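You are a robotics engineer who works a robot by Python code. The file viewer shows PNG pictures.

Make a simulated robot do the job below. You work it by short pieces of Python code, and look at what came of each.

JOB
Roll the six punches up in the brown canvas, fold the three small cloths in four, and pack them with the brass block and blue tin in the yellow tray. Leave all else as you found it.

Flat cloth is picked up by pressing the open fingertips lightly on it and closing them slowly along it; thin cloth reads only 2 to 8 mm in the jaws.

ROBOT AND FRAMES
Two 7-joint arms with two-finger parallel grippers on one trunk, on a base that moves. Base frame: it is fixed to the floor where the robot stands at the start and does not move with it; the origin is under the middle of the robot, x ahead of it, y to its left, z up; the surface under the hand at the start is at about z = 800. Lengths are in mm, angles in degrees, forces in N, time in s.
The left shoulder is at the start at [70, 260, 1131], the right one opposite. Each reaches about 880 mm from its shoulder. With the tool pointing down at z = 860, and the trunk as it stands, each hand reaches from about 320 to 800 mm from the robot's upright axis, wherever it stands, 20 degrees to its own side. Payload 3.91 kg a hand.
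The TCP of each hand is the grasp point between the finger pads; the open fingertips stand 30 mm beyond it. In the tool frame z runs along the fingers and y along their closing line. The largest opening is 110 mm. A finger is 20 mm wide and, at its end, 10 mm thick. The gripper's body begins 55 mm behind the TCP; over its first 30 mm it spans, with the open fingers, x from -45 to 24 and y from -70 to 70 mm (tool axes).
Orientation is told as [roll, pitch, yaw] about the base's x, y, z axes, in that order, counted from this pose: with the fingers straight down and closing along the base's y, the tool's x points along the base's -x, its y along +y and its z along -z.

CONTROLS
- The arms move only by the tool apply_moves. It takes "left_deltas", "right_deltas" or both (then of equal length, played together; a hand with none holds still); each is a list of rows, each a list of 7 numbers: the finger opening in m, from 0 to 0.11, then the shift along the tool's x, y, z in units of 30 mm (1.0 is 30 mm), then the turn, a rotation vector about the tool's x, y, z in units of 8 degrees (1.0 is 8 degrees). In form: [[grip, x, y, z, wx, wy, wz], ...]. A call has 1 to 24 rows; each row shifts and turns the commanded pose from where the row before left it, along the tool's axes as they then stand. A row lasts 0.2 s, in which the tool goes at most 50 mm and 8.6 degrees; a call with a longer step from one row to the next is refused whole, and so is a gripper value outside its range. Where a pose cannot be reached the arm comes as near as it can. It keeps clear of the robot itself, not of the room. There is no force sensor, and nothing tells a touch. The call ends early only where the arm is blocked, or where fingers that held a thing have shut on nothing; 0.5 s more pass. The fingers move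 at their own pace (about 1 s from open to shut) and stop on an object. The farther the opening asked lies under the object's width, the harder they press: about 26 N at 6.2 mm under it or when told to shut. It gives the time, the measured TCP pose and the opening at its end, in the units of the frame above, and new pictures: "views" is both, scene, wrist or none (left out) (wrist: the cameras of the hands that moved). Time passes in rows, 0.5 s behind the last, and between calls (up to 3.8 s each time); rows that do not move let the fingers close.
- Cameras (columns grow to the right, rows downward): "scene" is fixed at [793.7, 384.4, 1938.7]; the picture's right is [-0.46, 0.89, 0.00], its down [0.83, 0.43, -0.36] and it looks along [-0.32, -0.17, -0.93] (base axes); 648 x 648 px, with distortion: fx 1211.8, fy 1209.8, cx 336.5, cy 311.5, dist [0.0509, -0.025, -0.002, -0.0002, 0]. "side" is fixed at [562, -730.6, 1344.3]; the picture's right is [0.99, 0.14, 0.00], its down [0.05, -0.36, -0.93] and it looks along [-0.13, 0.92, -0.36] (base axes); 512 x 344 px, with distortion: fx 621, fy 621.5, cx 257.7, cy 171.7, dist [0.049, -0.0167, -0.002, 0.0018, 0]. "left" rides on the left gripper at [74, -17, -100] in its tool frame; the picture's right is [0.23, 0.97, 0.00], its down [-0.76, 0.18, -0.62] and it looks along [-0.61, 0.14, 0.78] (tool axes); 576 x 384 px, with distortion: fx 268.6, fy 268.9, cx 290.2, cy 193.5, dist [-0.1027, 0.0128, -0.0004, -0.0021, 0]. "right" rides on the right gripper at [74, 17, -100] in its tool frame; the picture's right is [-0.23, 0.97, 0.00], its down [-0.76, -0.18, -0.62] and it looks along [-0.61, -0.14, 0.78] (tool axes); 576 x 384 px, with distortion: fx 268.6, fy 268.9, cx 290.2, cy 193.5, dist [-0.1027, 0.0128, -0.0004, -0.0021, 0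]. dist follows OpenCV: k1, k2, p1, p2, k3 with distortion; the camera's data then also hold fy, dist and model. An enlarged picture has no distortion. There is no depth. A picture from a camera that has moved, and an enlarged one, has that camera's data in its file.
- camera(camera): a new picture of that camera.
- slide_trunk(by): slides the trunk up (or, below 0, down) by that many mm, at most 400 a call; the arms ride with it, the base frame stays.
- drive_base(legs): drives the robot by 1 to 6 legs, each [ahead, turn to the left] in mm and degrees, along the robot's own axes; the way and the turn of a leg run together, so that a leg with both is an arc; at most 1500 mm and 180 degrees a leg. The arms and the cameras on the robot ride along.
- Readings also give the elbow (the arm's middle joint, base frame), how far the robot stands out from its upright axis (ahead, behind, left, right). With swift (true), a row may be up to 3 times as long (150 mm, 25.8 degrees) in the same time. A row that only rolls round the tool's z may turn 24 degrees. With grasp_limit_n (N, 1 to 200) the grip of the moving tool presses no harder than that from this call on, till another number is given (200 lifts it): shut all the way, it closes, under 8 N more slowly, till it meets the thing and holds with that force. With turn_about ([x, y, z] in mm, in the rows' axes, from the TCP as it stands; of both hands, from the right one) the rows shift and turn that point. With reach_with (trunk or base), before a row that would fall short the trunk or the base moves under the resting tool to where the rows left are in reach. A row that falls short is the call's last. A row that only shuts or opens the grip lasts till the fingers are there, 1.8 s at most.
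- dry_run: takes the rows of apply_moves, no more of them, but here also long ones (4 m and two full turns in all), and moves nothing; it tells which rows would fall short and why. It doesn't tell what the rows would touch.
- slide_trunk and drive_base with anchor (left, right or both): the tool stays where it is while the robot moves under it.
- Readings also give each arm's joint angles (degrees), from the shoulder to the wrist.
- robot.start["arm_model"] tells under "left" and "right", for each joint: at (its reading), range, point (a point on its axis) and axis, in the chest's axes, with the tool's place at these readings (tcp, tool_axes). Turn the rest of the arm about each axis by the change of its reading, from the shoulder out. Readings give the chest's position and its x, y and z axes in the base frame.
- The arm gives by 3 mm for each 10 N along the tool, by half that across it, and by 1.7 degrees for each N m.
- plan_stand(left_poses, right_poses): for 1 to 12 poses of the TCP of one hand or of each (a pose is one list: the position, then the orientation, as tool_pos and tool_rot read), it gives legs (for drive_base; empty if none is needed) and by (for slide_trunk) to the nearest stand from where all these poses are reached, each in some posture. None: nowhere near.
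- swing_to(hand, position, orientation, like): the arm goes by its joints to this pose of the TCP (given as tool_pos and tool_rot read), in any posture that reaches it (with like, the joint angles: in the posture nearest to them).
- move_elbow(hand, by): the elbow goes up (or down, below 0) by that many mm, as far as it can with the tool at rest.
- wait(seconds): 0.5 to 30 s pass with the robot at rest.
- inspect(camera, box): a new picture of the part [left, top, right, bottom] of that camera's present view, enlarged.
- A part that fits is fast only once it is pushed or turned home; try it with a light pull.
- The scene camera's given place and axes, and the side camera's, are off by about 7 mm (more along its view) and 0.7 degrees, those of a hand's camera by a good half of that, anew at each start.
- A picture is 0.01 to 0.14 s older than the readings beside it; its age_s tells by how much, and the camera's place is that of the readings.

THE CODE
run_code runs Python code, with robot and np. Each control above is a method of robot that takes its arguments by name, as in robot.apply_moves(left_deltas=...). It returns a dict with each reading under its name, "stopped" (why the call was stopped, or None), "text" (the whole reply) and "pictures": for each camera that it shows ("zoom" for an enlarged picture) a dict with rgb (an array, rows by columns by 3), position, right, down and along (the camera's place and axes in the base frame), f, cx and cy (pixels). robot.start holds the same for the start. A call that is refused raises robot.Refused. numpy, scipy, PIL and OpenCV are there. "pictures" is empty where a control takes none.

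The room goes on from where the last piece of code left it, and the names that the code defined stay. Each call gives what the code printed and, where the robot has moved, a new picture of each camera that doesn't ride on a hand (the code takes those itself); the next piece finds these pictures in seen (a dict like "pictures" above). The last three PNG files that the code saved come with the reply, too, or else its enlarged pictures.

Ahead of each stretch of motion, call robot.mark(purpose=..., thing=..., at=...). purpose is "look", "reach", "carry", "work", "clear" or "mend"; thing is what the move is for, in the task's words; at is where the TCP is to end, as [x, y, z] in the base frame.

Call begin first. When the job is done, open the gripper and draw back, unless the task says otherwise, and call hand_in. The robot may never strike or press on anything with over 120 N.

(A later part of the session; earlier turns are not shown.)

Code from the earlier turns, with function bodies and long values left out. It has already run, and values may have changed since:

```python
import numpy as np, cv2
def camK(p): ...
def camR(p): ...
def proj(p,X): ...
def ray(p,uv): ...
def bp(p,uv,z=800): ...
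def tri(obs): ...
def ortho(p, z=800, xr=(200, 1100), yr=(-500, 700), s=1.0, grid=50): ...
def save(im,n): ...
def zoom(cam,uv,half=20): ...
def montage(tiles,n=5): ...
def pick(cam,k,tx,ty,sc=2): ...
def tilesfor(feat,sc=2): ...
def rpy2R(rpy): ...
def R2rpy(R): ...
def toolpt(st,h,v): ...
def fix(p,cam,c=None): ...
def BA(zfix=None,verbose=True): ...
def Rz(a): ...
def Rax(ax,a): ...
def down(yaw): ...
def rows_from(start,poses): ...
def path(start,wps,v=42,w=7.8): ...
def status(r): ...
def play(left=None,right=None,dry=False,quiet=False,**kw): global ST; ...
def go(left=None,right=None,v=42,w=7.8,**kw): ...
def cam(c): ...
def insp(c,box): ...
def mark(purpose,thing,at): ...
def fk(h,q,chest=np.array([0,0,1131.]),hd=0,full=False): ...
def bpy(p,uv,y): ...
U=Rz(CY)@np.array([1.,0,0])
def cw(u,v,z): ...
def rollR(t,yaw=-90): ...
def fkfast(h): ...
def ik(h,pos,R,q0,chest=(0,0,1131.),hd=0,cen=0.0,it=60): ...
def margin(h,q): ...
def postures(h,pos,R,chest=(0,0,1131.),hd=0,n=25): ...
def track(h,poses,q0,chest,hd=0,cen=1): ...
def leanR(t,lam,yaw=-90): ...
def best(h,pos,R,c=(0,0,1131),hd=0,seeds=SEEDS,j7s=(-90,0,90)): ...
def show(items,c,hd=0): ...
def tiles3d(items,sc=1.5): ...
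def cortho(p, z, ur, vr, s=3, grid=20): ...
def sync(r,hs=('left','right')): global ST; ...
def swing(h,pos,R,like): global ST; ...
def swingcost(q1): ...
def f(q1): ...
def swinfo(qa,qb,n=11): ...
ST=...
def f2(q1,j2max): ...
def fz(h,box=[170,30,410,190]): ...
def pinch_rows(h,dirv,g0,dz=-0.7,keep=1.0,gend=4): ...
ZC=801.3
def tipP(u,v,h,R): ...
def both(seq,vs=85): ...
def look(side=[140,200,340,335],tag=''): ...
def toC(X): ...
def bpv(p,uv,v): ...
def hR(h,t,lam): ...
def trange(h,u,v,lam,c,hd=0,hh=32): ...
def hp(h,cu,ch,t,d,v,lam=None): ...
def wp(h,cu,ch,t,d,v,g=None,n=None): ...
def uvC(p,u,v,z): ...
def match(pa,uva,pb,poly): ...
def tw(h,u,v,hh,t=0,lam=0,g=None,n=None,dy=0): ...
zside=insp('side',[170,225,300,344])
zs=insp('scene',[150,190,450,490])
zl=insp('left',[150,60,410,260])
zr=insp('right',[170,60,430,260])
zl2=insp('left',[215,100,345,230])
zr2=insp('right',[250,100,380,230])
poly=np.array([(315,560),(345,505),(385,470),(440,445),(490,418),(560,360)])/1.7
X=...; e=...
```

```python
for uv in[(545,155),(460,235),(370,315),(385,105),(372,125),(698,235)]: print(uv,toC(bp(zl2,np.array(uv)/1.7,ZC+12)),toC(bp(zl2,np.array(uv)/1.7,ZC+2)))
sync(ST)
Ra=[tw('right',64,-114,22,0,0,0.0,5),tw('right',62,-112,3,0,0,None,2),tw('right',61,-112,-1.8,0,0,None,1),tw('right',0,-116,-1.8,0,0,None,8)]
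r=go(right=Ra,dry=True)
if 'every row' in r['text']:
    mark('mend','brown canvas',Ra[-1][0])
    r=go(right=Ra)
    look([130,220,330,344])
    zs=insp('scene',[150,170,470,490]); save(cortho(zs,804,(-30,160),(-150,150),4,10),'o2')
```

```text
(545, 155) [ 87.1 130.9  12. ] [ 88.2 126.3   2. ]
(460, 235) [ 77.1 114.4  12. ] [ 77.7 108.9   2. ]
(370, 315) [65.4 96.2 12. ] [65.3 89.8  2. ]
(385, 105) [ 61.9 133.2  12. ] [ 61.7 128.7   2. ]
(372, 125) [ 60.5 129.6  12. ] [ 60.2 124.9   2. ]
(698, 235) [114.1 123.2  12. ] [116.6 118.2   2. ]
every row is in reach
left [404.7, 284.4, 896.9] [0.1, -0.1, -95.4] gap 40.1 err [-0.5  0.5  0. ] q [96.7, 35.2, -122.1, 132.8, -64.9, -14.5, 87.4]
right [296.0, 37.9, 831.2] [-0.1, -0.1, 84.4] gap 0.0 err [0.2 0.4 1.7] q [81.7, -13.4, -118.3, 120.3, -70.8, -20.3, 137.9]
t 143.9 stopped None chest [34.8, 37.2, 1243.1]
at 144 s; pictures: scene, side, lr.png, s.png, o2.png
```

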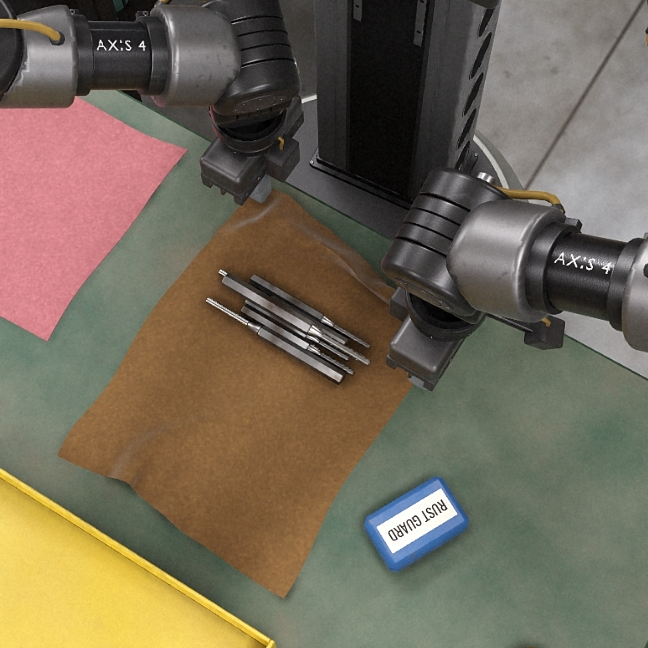

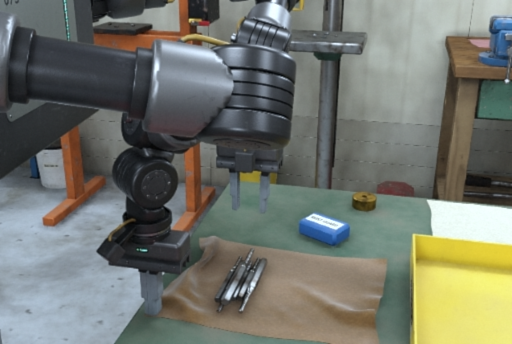

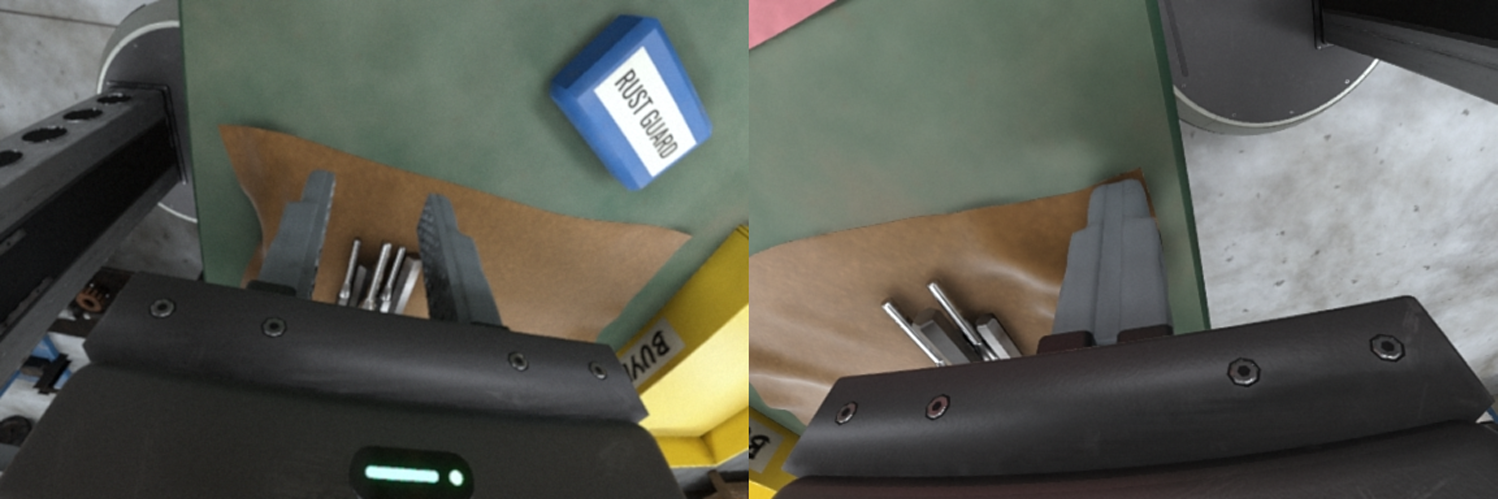

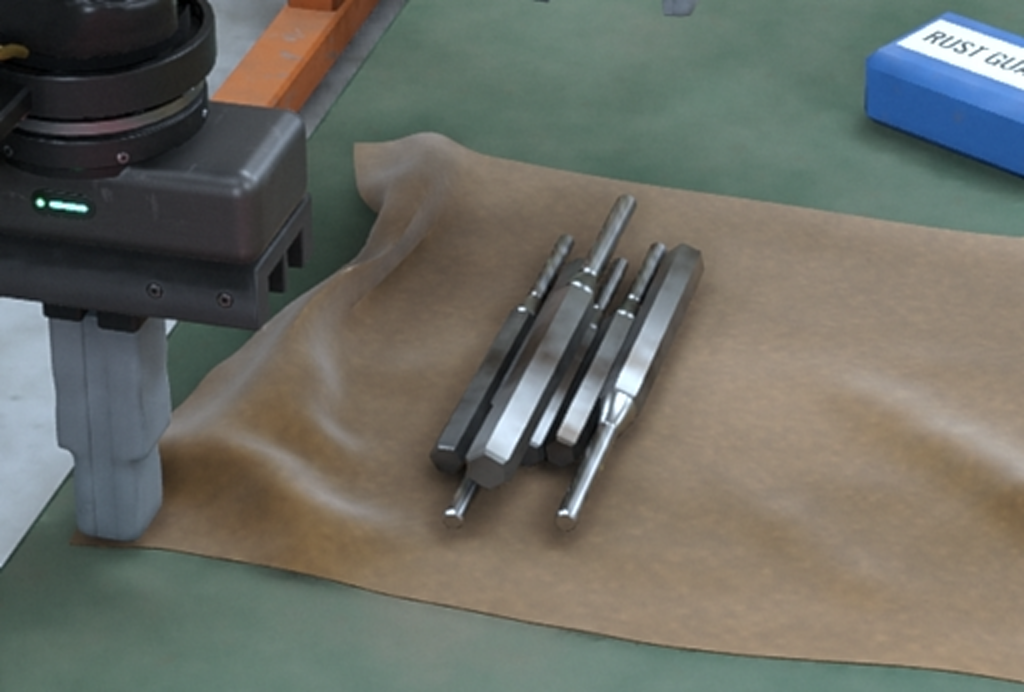

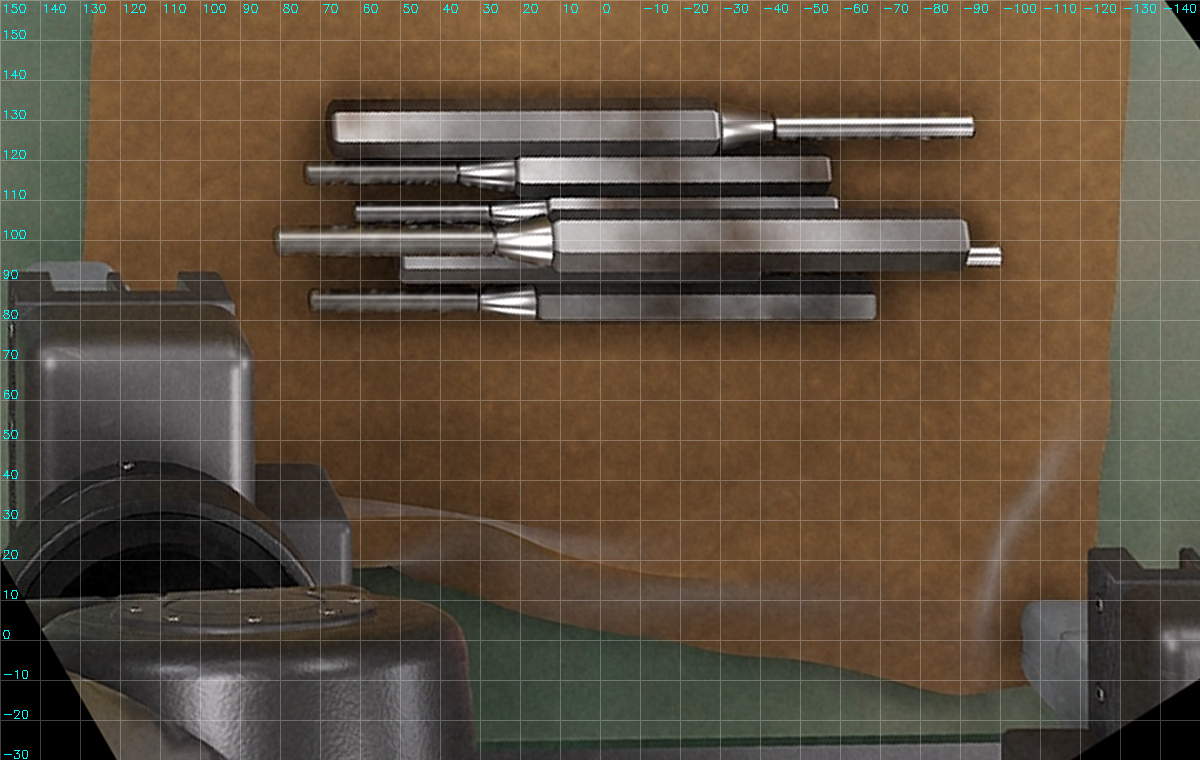

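```python
pl=cam('left');pr=cam('right')
zl=insp('left',[140,70,300,240])
save(np.hstack([cortho(zl,803,(-30,100),(10,160),4,10),cortho(pr,802,(-30,100),(-150,0),4,10)]),'o')
save(zl['rgb'],'l')
```

```text
at 144 s; pictures: o.png, l.png
```

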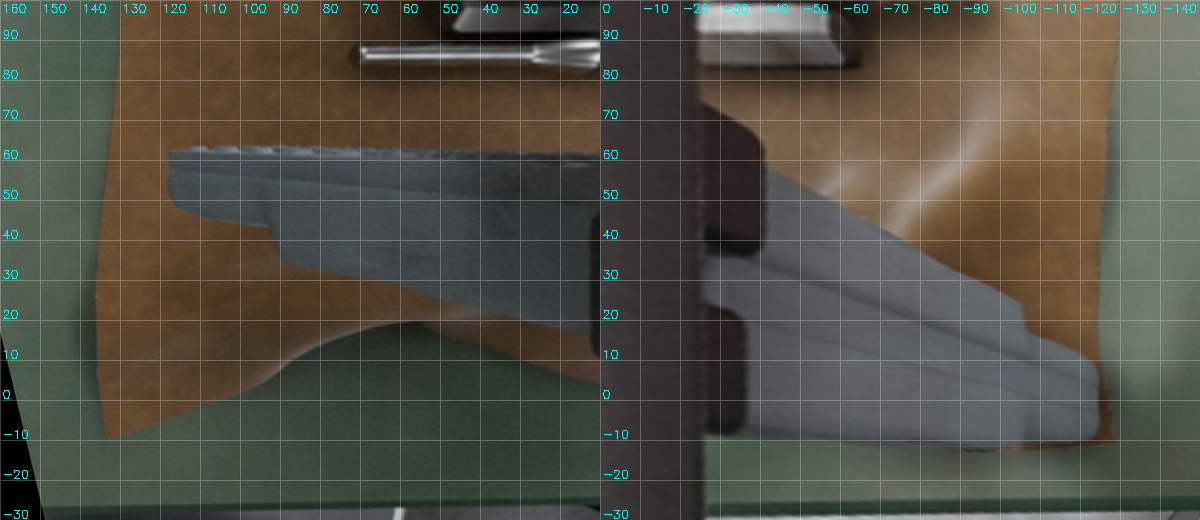

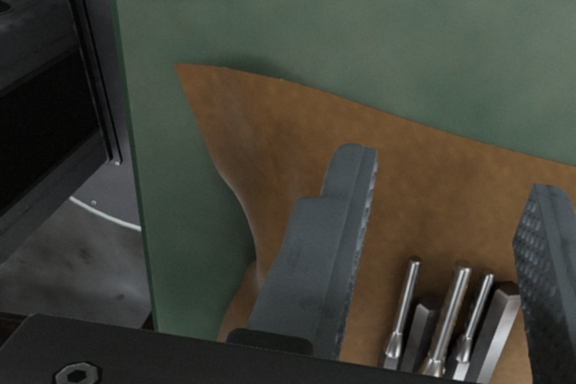

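```python
La=[tw('left',35,85,45,0,0,0.044,3),tw('left',26,74,25,0,0,None,2),tw('left',26,74,4,0,0,None,2),tw('left',26,74,-1,0,0,None,2)]
Ra=[tw('right',2,-114,14,0,0,0.006,1),tw('right',16,-82,22,0,0,0.042,4),tw('right',17,-81,4,0,0,None,2),tw('right',17,-81,-1,0,0,None,2)]
r=go(left=La,right=Ra,dry=True)
if 'every row' in r['text']:
    mark('reach','brown canvas',La[-1][0])
    r=go(left=La,right=Ra)
    mark('work','brown canvas',La[-1][0]+20*U)
    r=play(pinch_rows('left',U,44),pinch_rows('right',U,42))
    save(np.hstack([fz('left'),fz('right')]),'lr')
    z=insp('side',[130,220,290,344]); save(cv2.resize(z['rgb'],None,fx=2,fy=2,interpolation=cv2.INTER_CUBIC),'s')
```

```text
every row is in reach
left [340.1, 225.0, 831.0] [0.1, 0.2, -95.7] gap 43.9 err [-0.1  1.   0.7] q [84.1, 20.1, -125.3, 134.3, -65.5, -29.4, 103.7]
right [315.7, 70.5, 831.3] [0.0, 0.3, 84.5] gap 41.8 err [-0.4 -0.1  1. ] q [81.9, -15.5, -116.3, 112.1, -70.4, -15.8, 132.1]
t 146.1 stopped None chest [34.7, 36.7, 1243.4]
left [360.0, 222.7, 831.2] [0.1, 0.0, -95.8] gap 2.7 err [-0.1  0.6  1.6] q [84.8, 21.6, -123.9, 131.0, -64.6, -26.5, 99.0]
right [333.6, 69.2, 831.2] [0.2, -0.1, 84.7] gap 2.0 err [-1.4  0.4  1.6] q [82.4, -13.4, -115.9, 110.2, -69.3, -14.9, 127.8]
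t 148.7 stopped None chest [34.3, 36.7, 1243.2]
at 149 s; pictures: scene, side, lr.png, s.png
```

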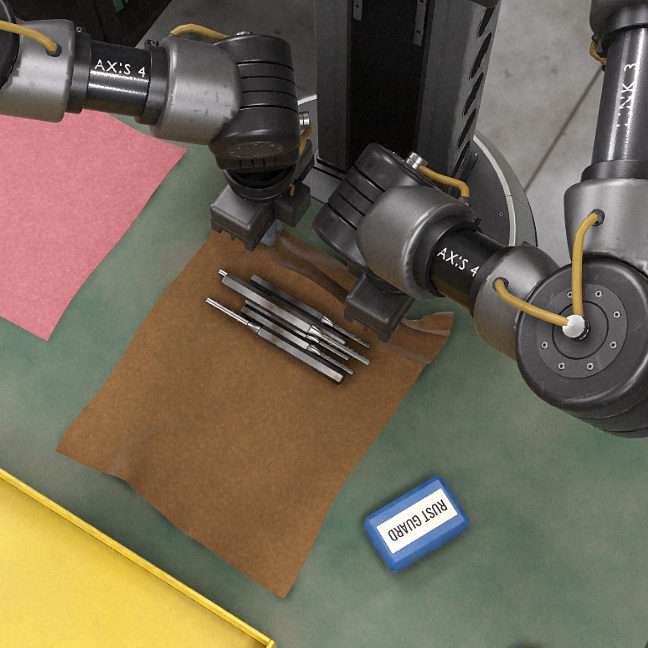

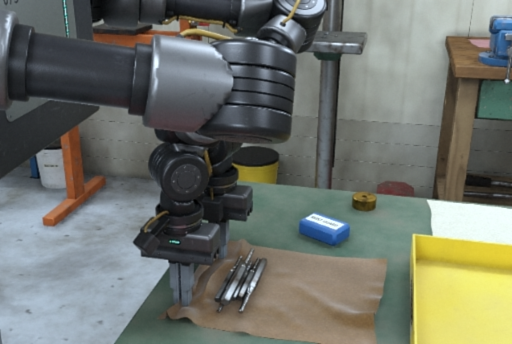

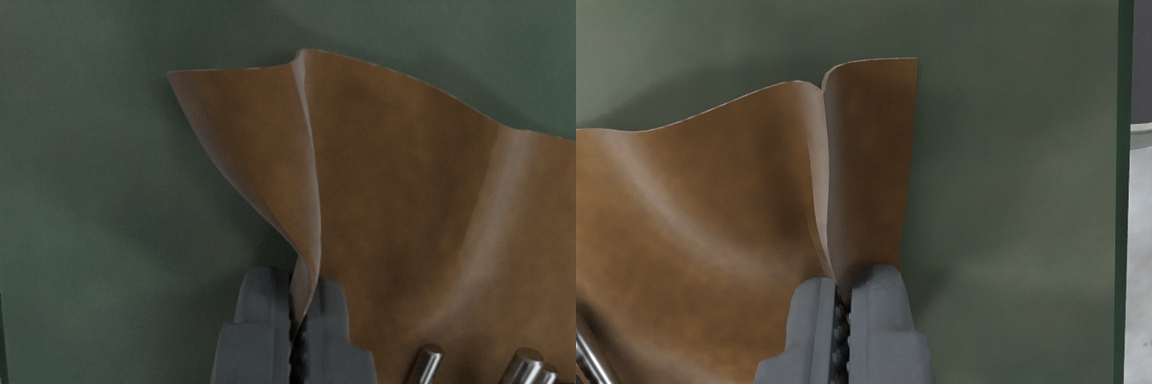

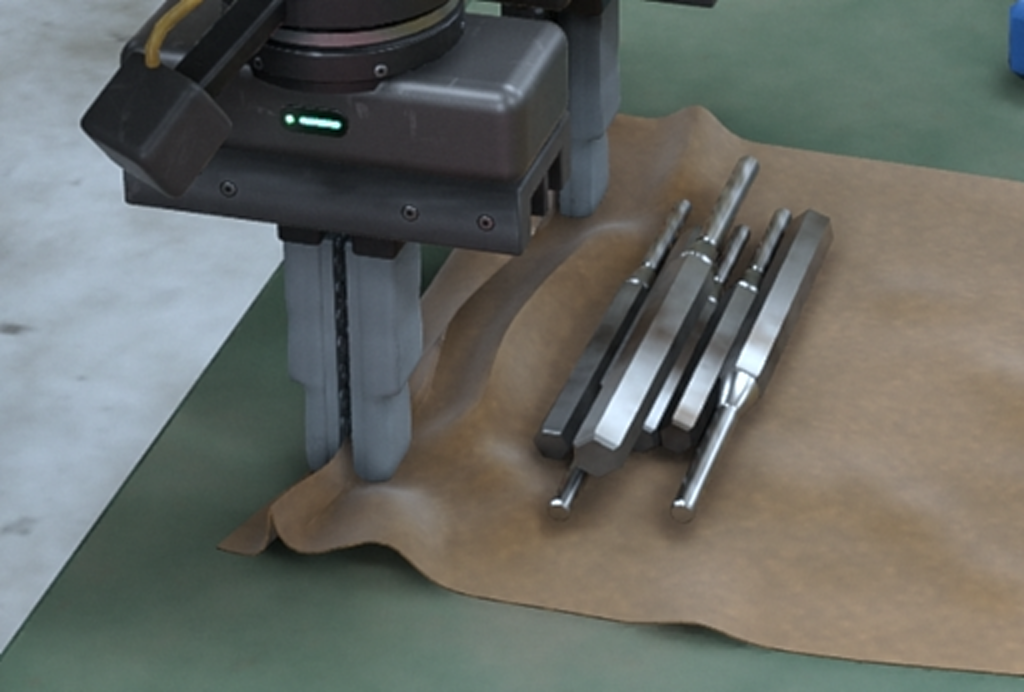

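```python
Lb=[tw('left',u,v,h,t,0,None,2) for u,v,h,t in[(51,75,18,4),(66,77,37,14),(90,78,46,26),(118,78,43,38),(146,78,32,45)]]
Rb=[tw('right',u,v,h,t,0,None,2) for u,v,h,t in[(42,-82,20,4),(60,-84,42,14),(88,-85,51,26),(120,-85,45,38),(150,-85,32,45)]]
r=go(left=Lb,right=Rb,dry=True)
if 'every row' in r['text']:
    mark('work','brown canvas',Lb[-1][0])
    r=go(left=Lb,right=Rb)
    look([170,220,330,344])
    zs=insp('scene',[130,190,450,510]); save(cortho(zs,815,(40,200),(-150,150),4,10),'o2')
```

```text
every row is in reach
left [481.2, 212.9, 854.6] [-44.9, 0.4, -95.8] gap 2.4 err [ 0.1 -1.3  0.1] q [88.8, 0.1, -141.6, 65.3, -70.2, 57.2, 49.1]
right [468.9, 51.8, 854.0] [44.9, 0.3, 84.6] gap 2.0 err [-0.3  0.2 -0.5] q [83.2, -17.8, -135.6, 47.1, -67.5, 66.3, 68.9]
t 152.5 stopped None chest [35.2, 36.9, 1243.4]
at 153 s; pictures: scene, side, lr.png, s.png, o2.png
```

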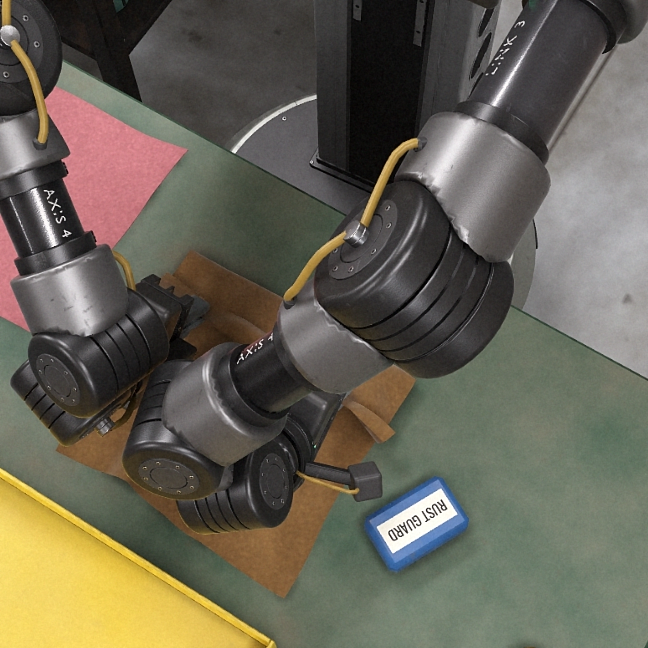

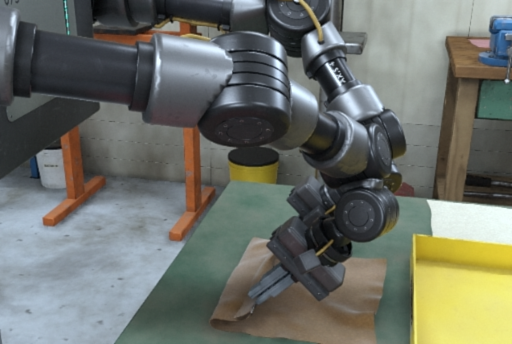

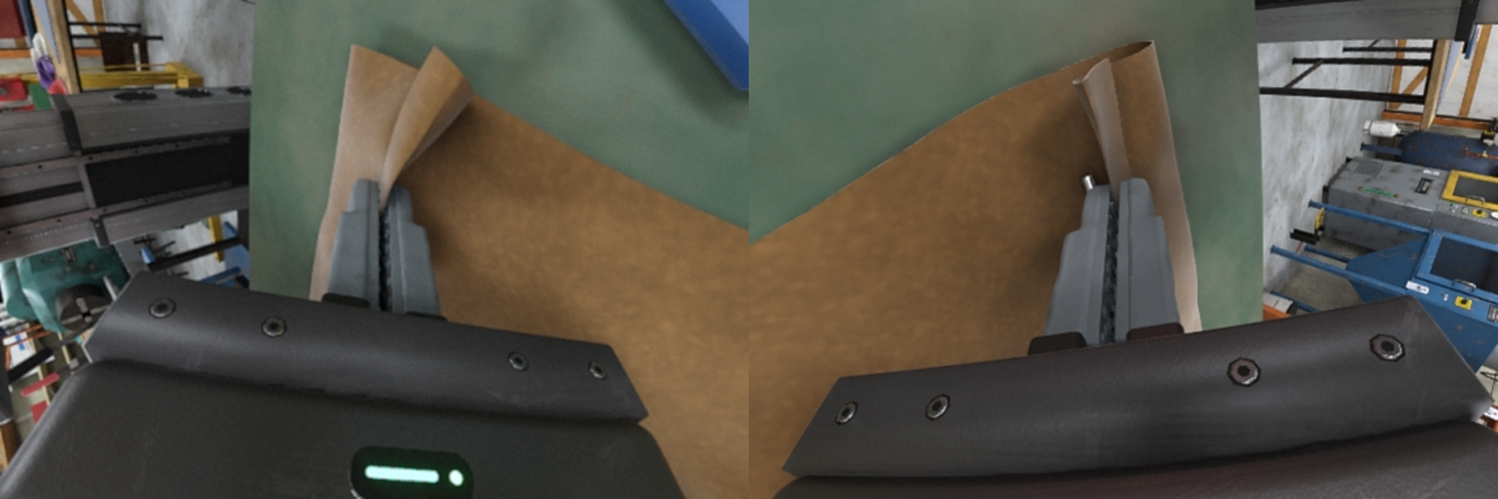

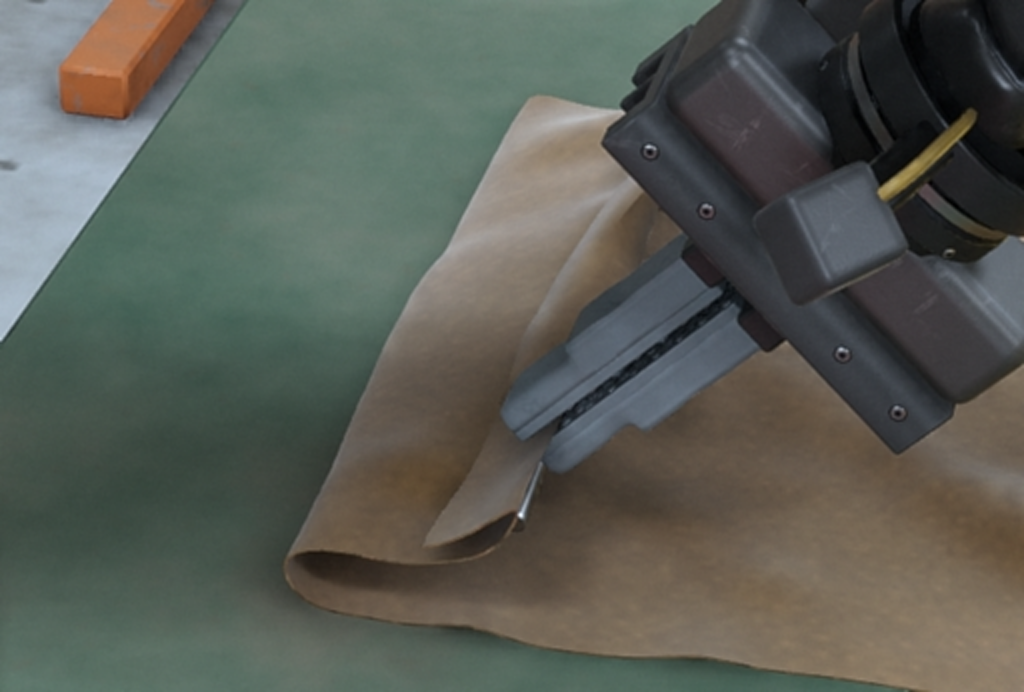

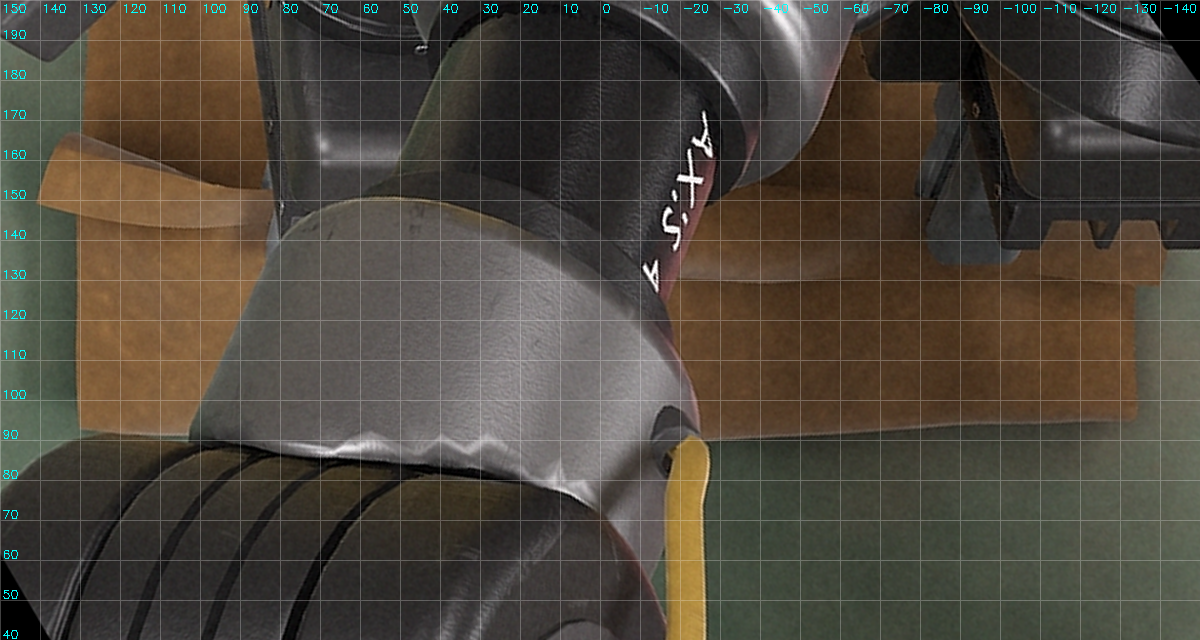

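```python
def rel(h,v,du):
    return [tw(h,139+du,v,41,42,0,0.030,2),tw(h,138+du,v,28,8,0,None,4),tw(h,160+du,v,17,0,0,None,3),tw(h,195+du,v,10,0,0,None,3),tw(h,250,v*1.1,35,0,0,0.042,2)]
Lb=rel('left',78,-2);Rb=rel('right',-85,2)
r=go(left=Lb,right=Rb,dry=True)
if 'every row' in r['text']:
    mark('clear','brown canvas',Lb[-1][0])
    r=go(left=Lb,right=Rb)
    look([170,220,410,344])
    save(cortho(cam('scene'),806,(40,380),(-170,170),3,10),'o2')
```

```text
every row is in reach
left [564.3, 212.5, 866.5] [-0.3, 0.2, -95.8] gap 42.5 err [ 0.  -1.4  0.2] q [95.0, 17.7, -124.5, 93.0, -57.2, 3.4, 68.9]
right [546.4, 35.5, 865.7] [0.0, 0.3, 84.3] gap 42.2 err [-0.4  0.  -0.6] q [89.3, -4.0, -114.7, 78.6, -66.0, 4.0, 89.3]
t 156.2 stopped None chest [35.1, 37.0, 1243.9]
at 156 s; pictures: scene, side, lr.png, s.png, o2.png
```

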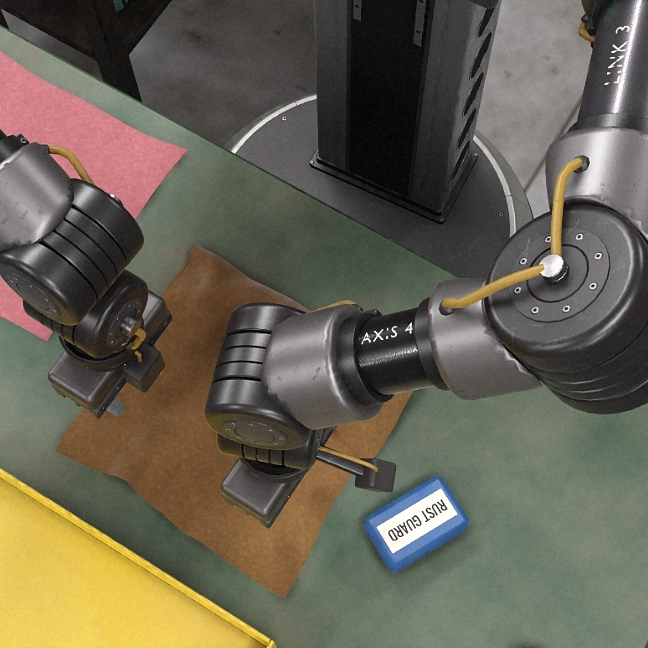

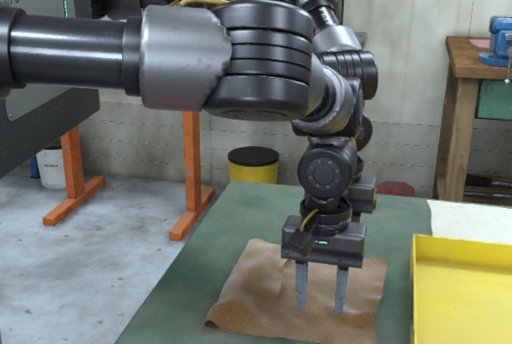

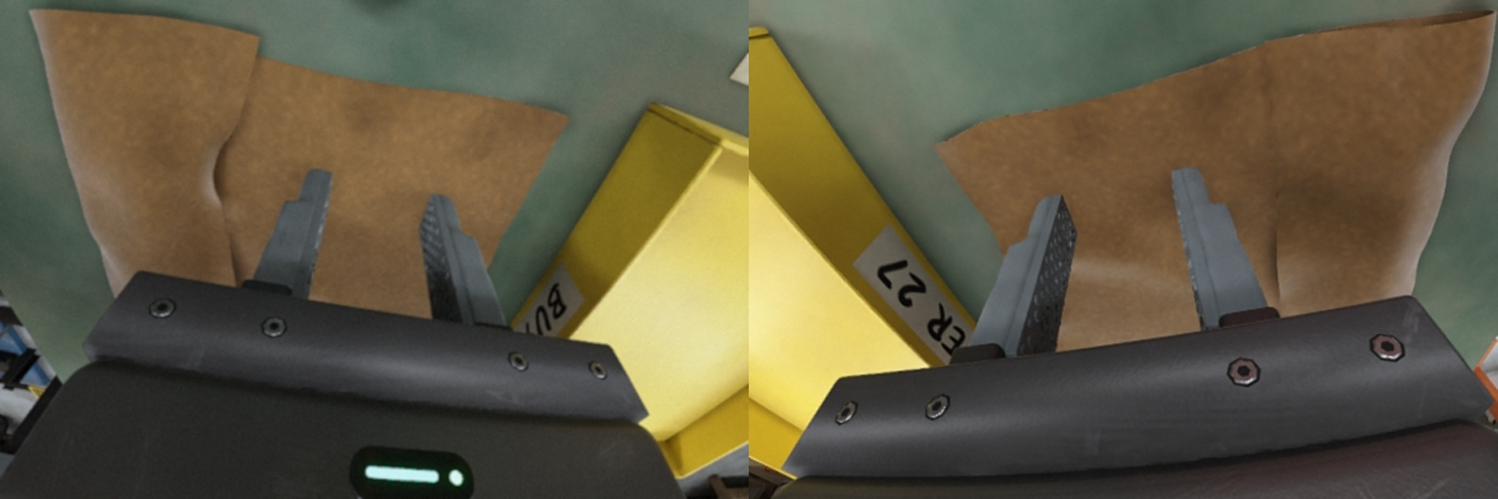

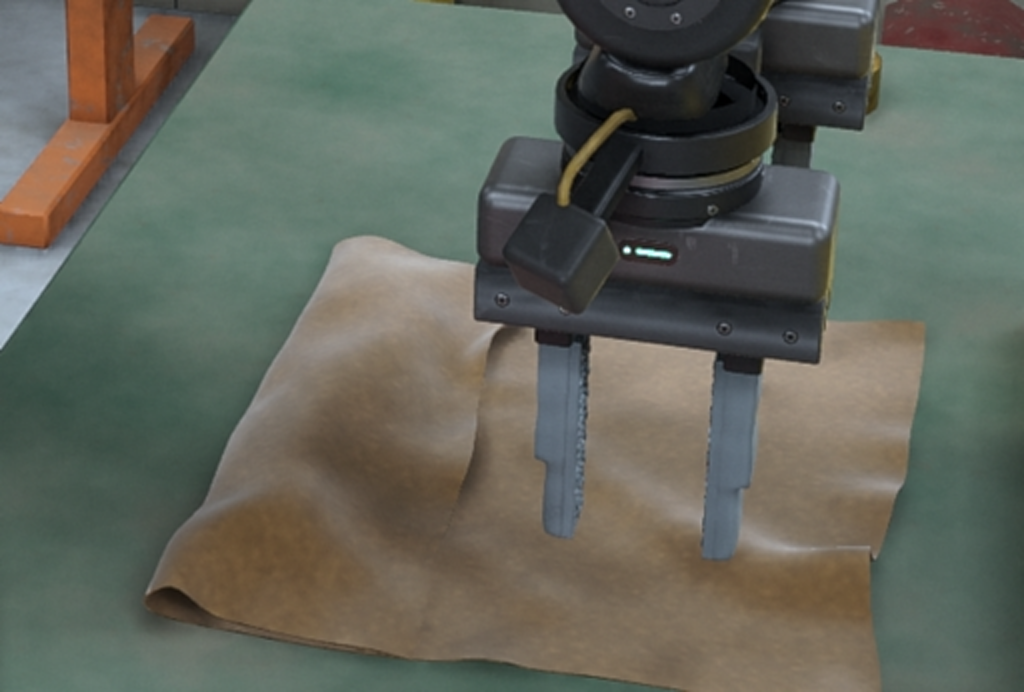

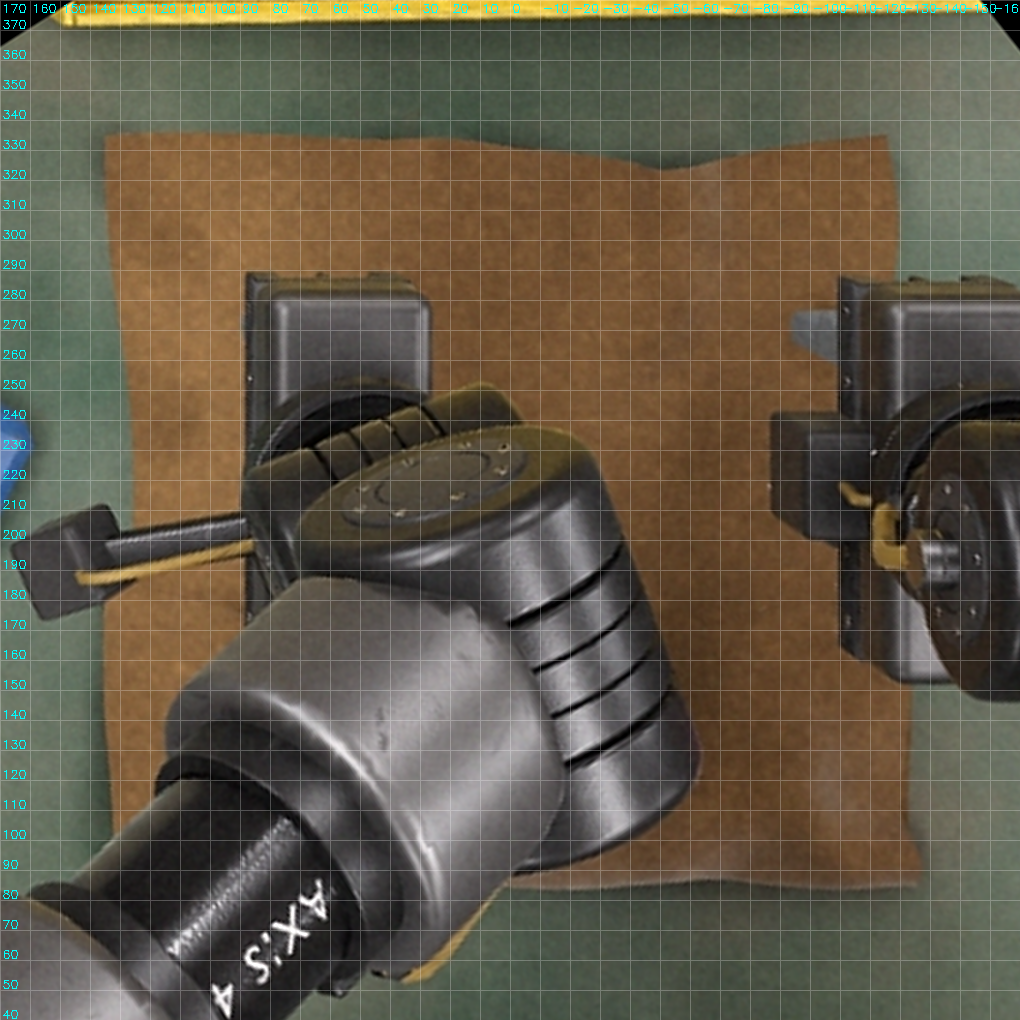

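```python
La=[tw('left',304.5,88,16,0,0,0.042,3),tw('left',304.5,88,4,0,0,None,1),tw('left',304.5,88,-1,0,0,None,2)]
Ra=[tw('right',301,-92,16,0,0,0.042,3),tw('right',301,-92,4,0,0,None,1),tw('right',301,-92,-1,0,0,None,2)]
Lb=[tw('left',u,v,h,t,0,None,3) for u,v,h,t in[(268,90,55,-5),(222,93,112,-10),(165,93,140,-12),(112,93,170,-12)]]
Rb=[tw('right',u,v,h,t,0,None,3) for u,v,h,t in[(265,-94,55,-5),(220,-97,110,-10),(165,-97,137,-12),(112,-97,167,-12)]]
r=go(left=La+Lb,right=Ra+Rb,dry=True)
if 'every row' in r['text']:
    mark('reach','brown canvas',La[-1][0])
    r=go(left=La,right=Ra)
    mark('work','brown canvas',La[-1][0]-20*U)
    r=play(pinch_rows('left',-U,42),pinch_rows('right',-U,42))
    save(np.hstack([fz('left'),fz('right')]),'lr')
```

```text
every row is in reach
left [618.9, 209.1, 831.3] [0.2, 0.1, -95.8] gap 42.5 err [ 0.2 -1.7  1. ] q [90.3, 12.0, -127.3, 74.5, -53.9, 9.4, 59.7]
right [597.5, 31.8, 831.2] [-0.1, 0.3, 84.3] gap 42.2 err [-0.2 -0.2  0.9] q [85.2, -8.3, -119.5, 59.5, -62.7, 9.8, 77.1]
t 157.8 stopped None chest [34.5, 36.8, 1243.8]
left [600.7, 210.6, 831.3] [0.2, 0.1, -95.8] gap 2.0 err [ 0.9 -2.   1.7] q [90.6, 13.9, -126.4, 79.9, -54.3, 6.4, 62.0]
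right [579.5, 33.5, 831.2] [-0.5, 0.2, 84.2] gap 2.0 err [ 0.7 -0.3  1.6] q [86.0, -7.0, -119.5, 66.2, -61.8, 7.2, 81.9]
t 160.5 stopped None chest [34.7, 36.7, 1243.7]
at 161 s; pictures: scene, side, lr.png
```

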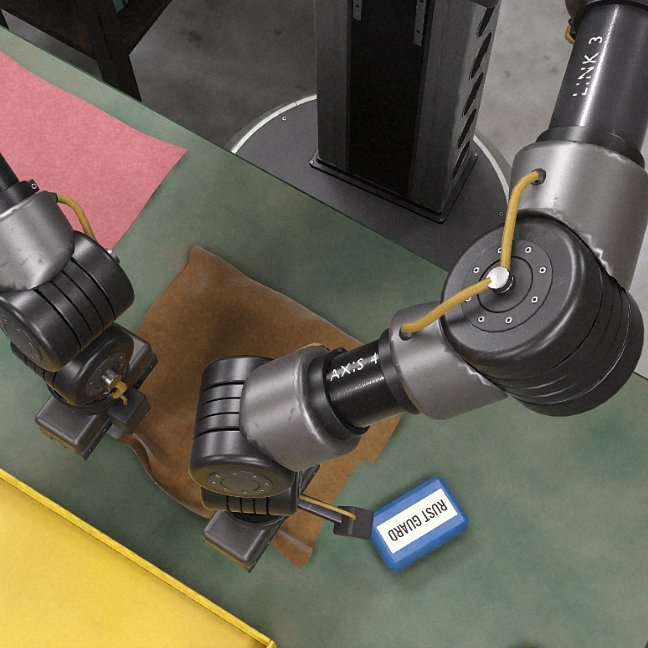

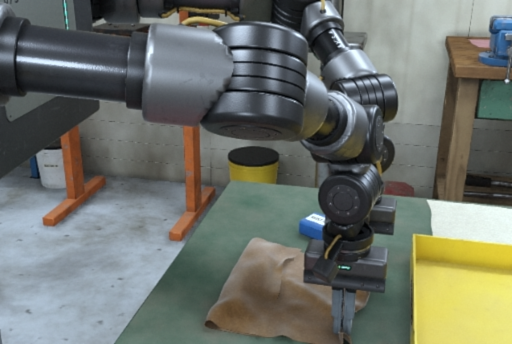

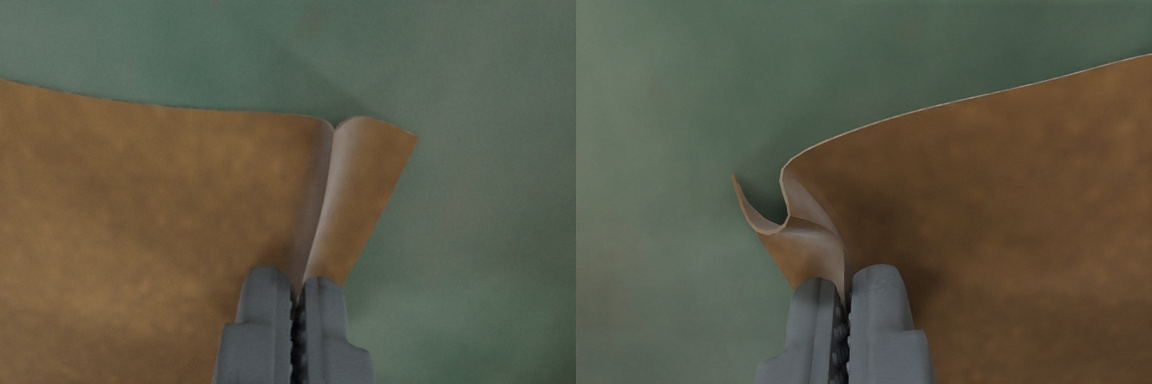

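```python
mark('work','brown canvas',Lb[2][0])
r=go(left=Lb[:2]+[tw('left',155,93,146,-10,0,None,3)],right=Rb[:2]+[tw('right',155,-97,143,-10,0,None,3)])
look([170,160,370,344])
```

```text
left [464.6, 229.4, 976.9] [10.0, 0.2, -95.8] gap 2.0 err [-0.7 -1.4  0.1] q [110.6, 25.5, -121.2, 132.0, -62.7, -10.1, 95.6]
right [445.6, 42.5, 973.8] [-10.0, 0.4, 84.4] gap 2.0 err [-1.1  0.8 -0. ] q [107.1, -6.8, -111.1, 114.3, -68.3, -1.7, 124.7]
t 163.5 stopped None chest [35.6, 36.8, 1243.2]
at 164 s; pictures: scene, side, lr.png, s.png
```

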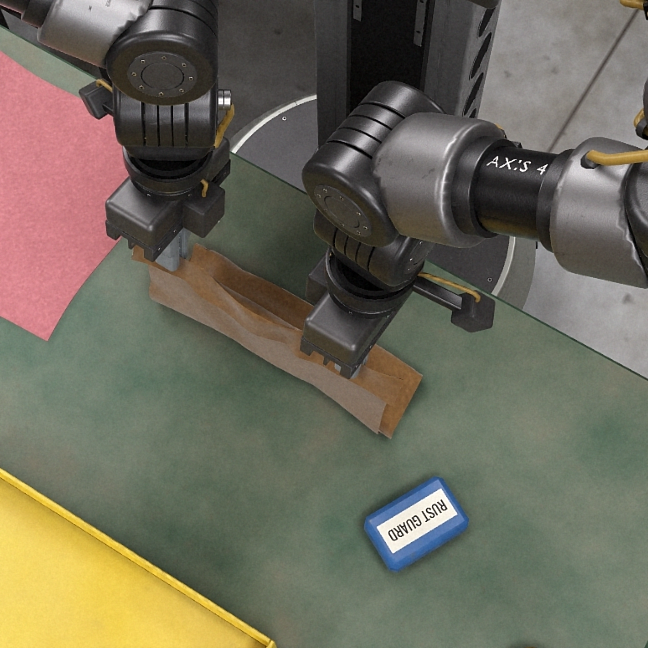

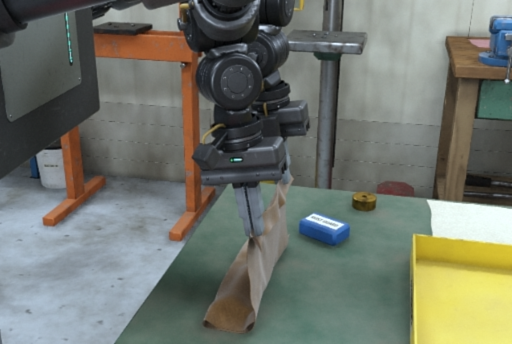

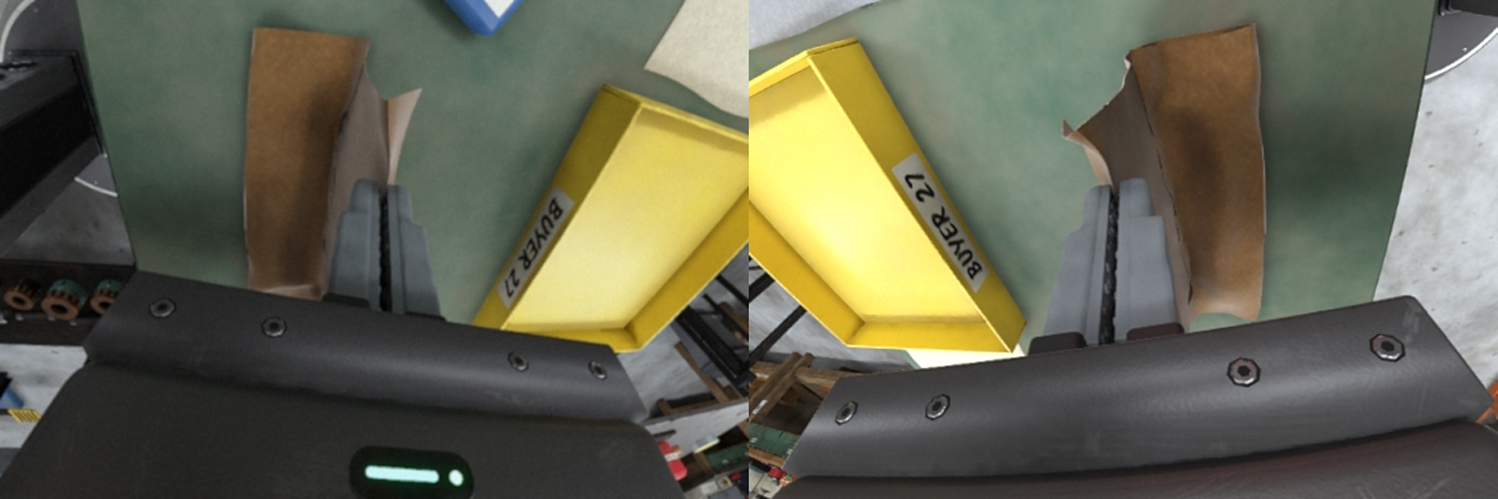

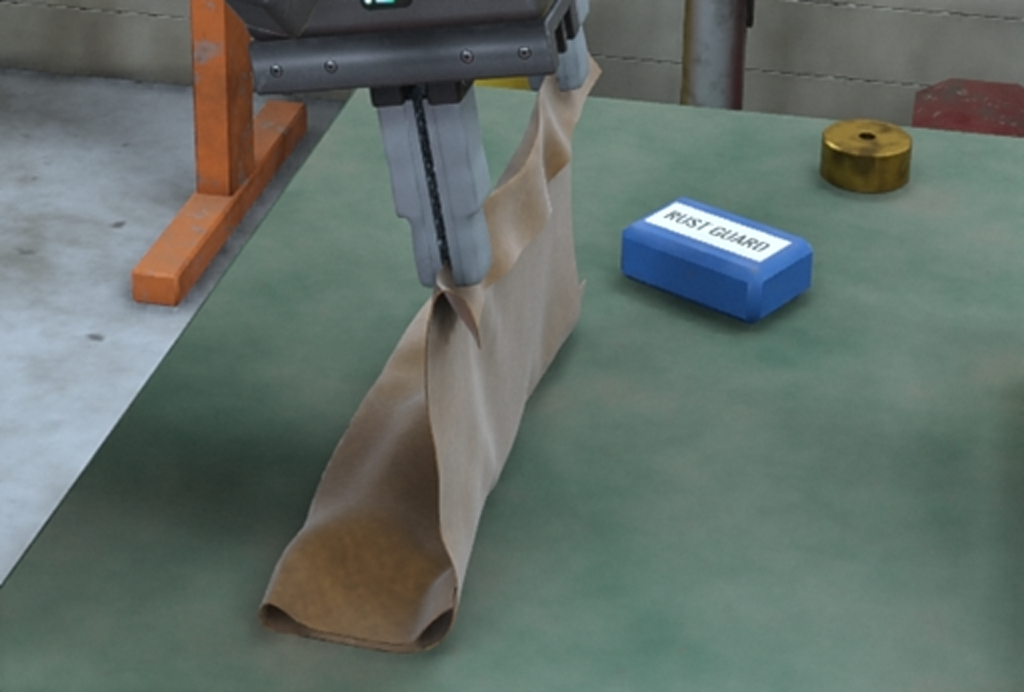

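```python
r=go(left=[tw('left',118,93,178,-8,0,None,6)],right=[tw('right',118,-97,175,-8,0,None,6)])
z=insp('side',[170,200,300,344]); save(cv2.resize(z['rgb'],None,fx=2,fy=2,interpolation=cv2.INTER_CUBIC),'s')
save(np.hstack([insp('left',[150,0,370,240])['rgb'],insp('right',[210,0,430,240])['rgb']]),'lr')
pl=cam('left');pr=cam('right')
save(np.hstack([cortho(pl,810,(20,180),(-10,160),3.5,10),cortho(pr,810,(20,180),(-160,10),3.5,10)]),'o')
```

```text
left [429.0, 233.3, 1009.2] [8.0, 0.0, -95.8] gap 2.0 err [-0.5 -1.   0.2] q [115.7, 26.4, -118.8, 139.8, -63.8, -5.0, 102.3]
right [410.2, 45.5, 1005.6] [-8.2, 0.1, 84.5] gap 2.0 err [-0.7  0.2 -0.4] q [110.5, -7.0, -105.8, 120.4, -69.7, 2.5, 131.4]
t 166.1 stopped None chest [35.3, 37.0, 1243.2]
at 166 s; pictures: scene, side, s.png, lr.png, o.png
```

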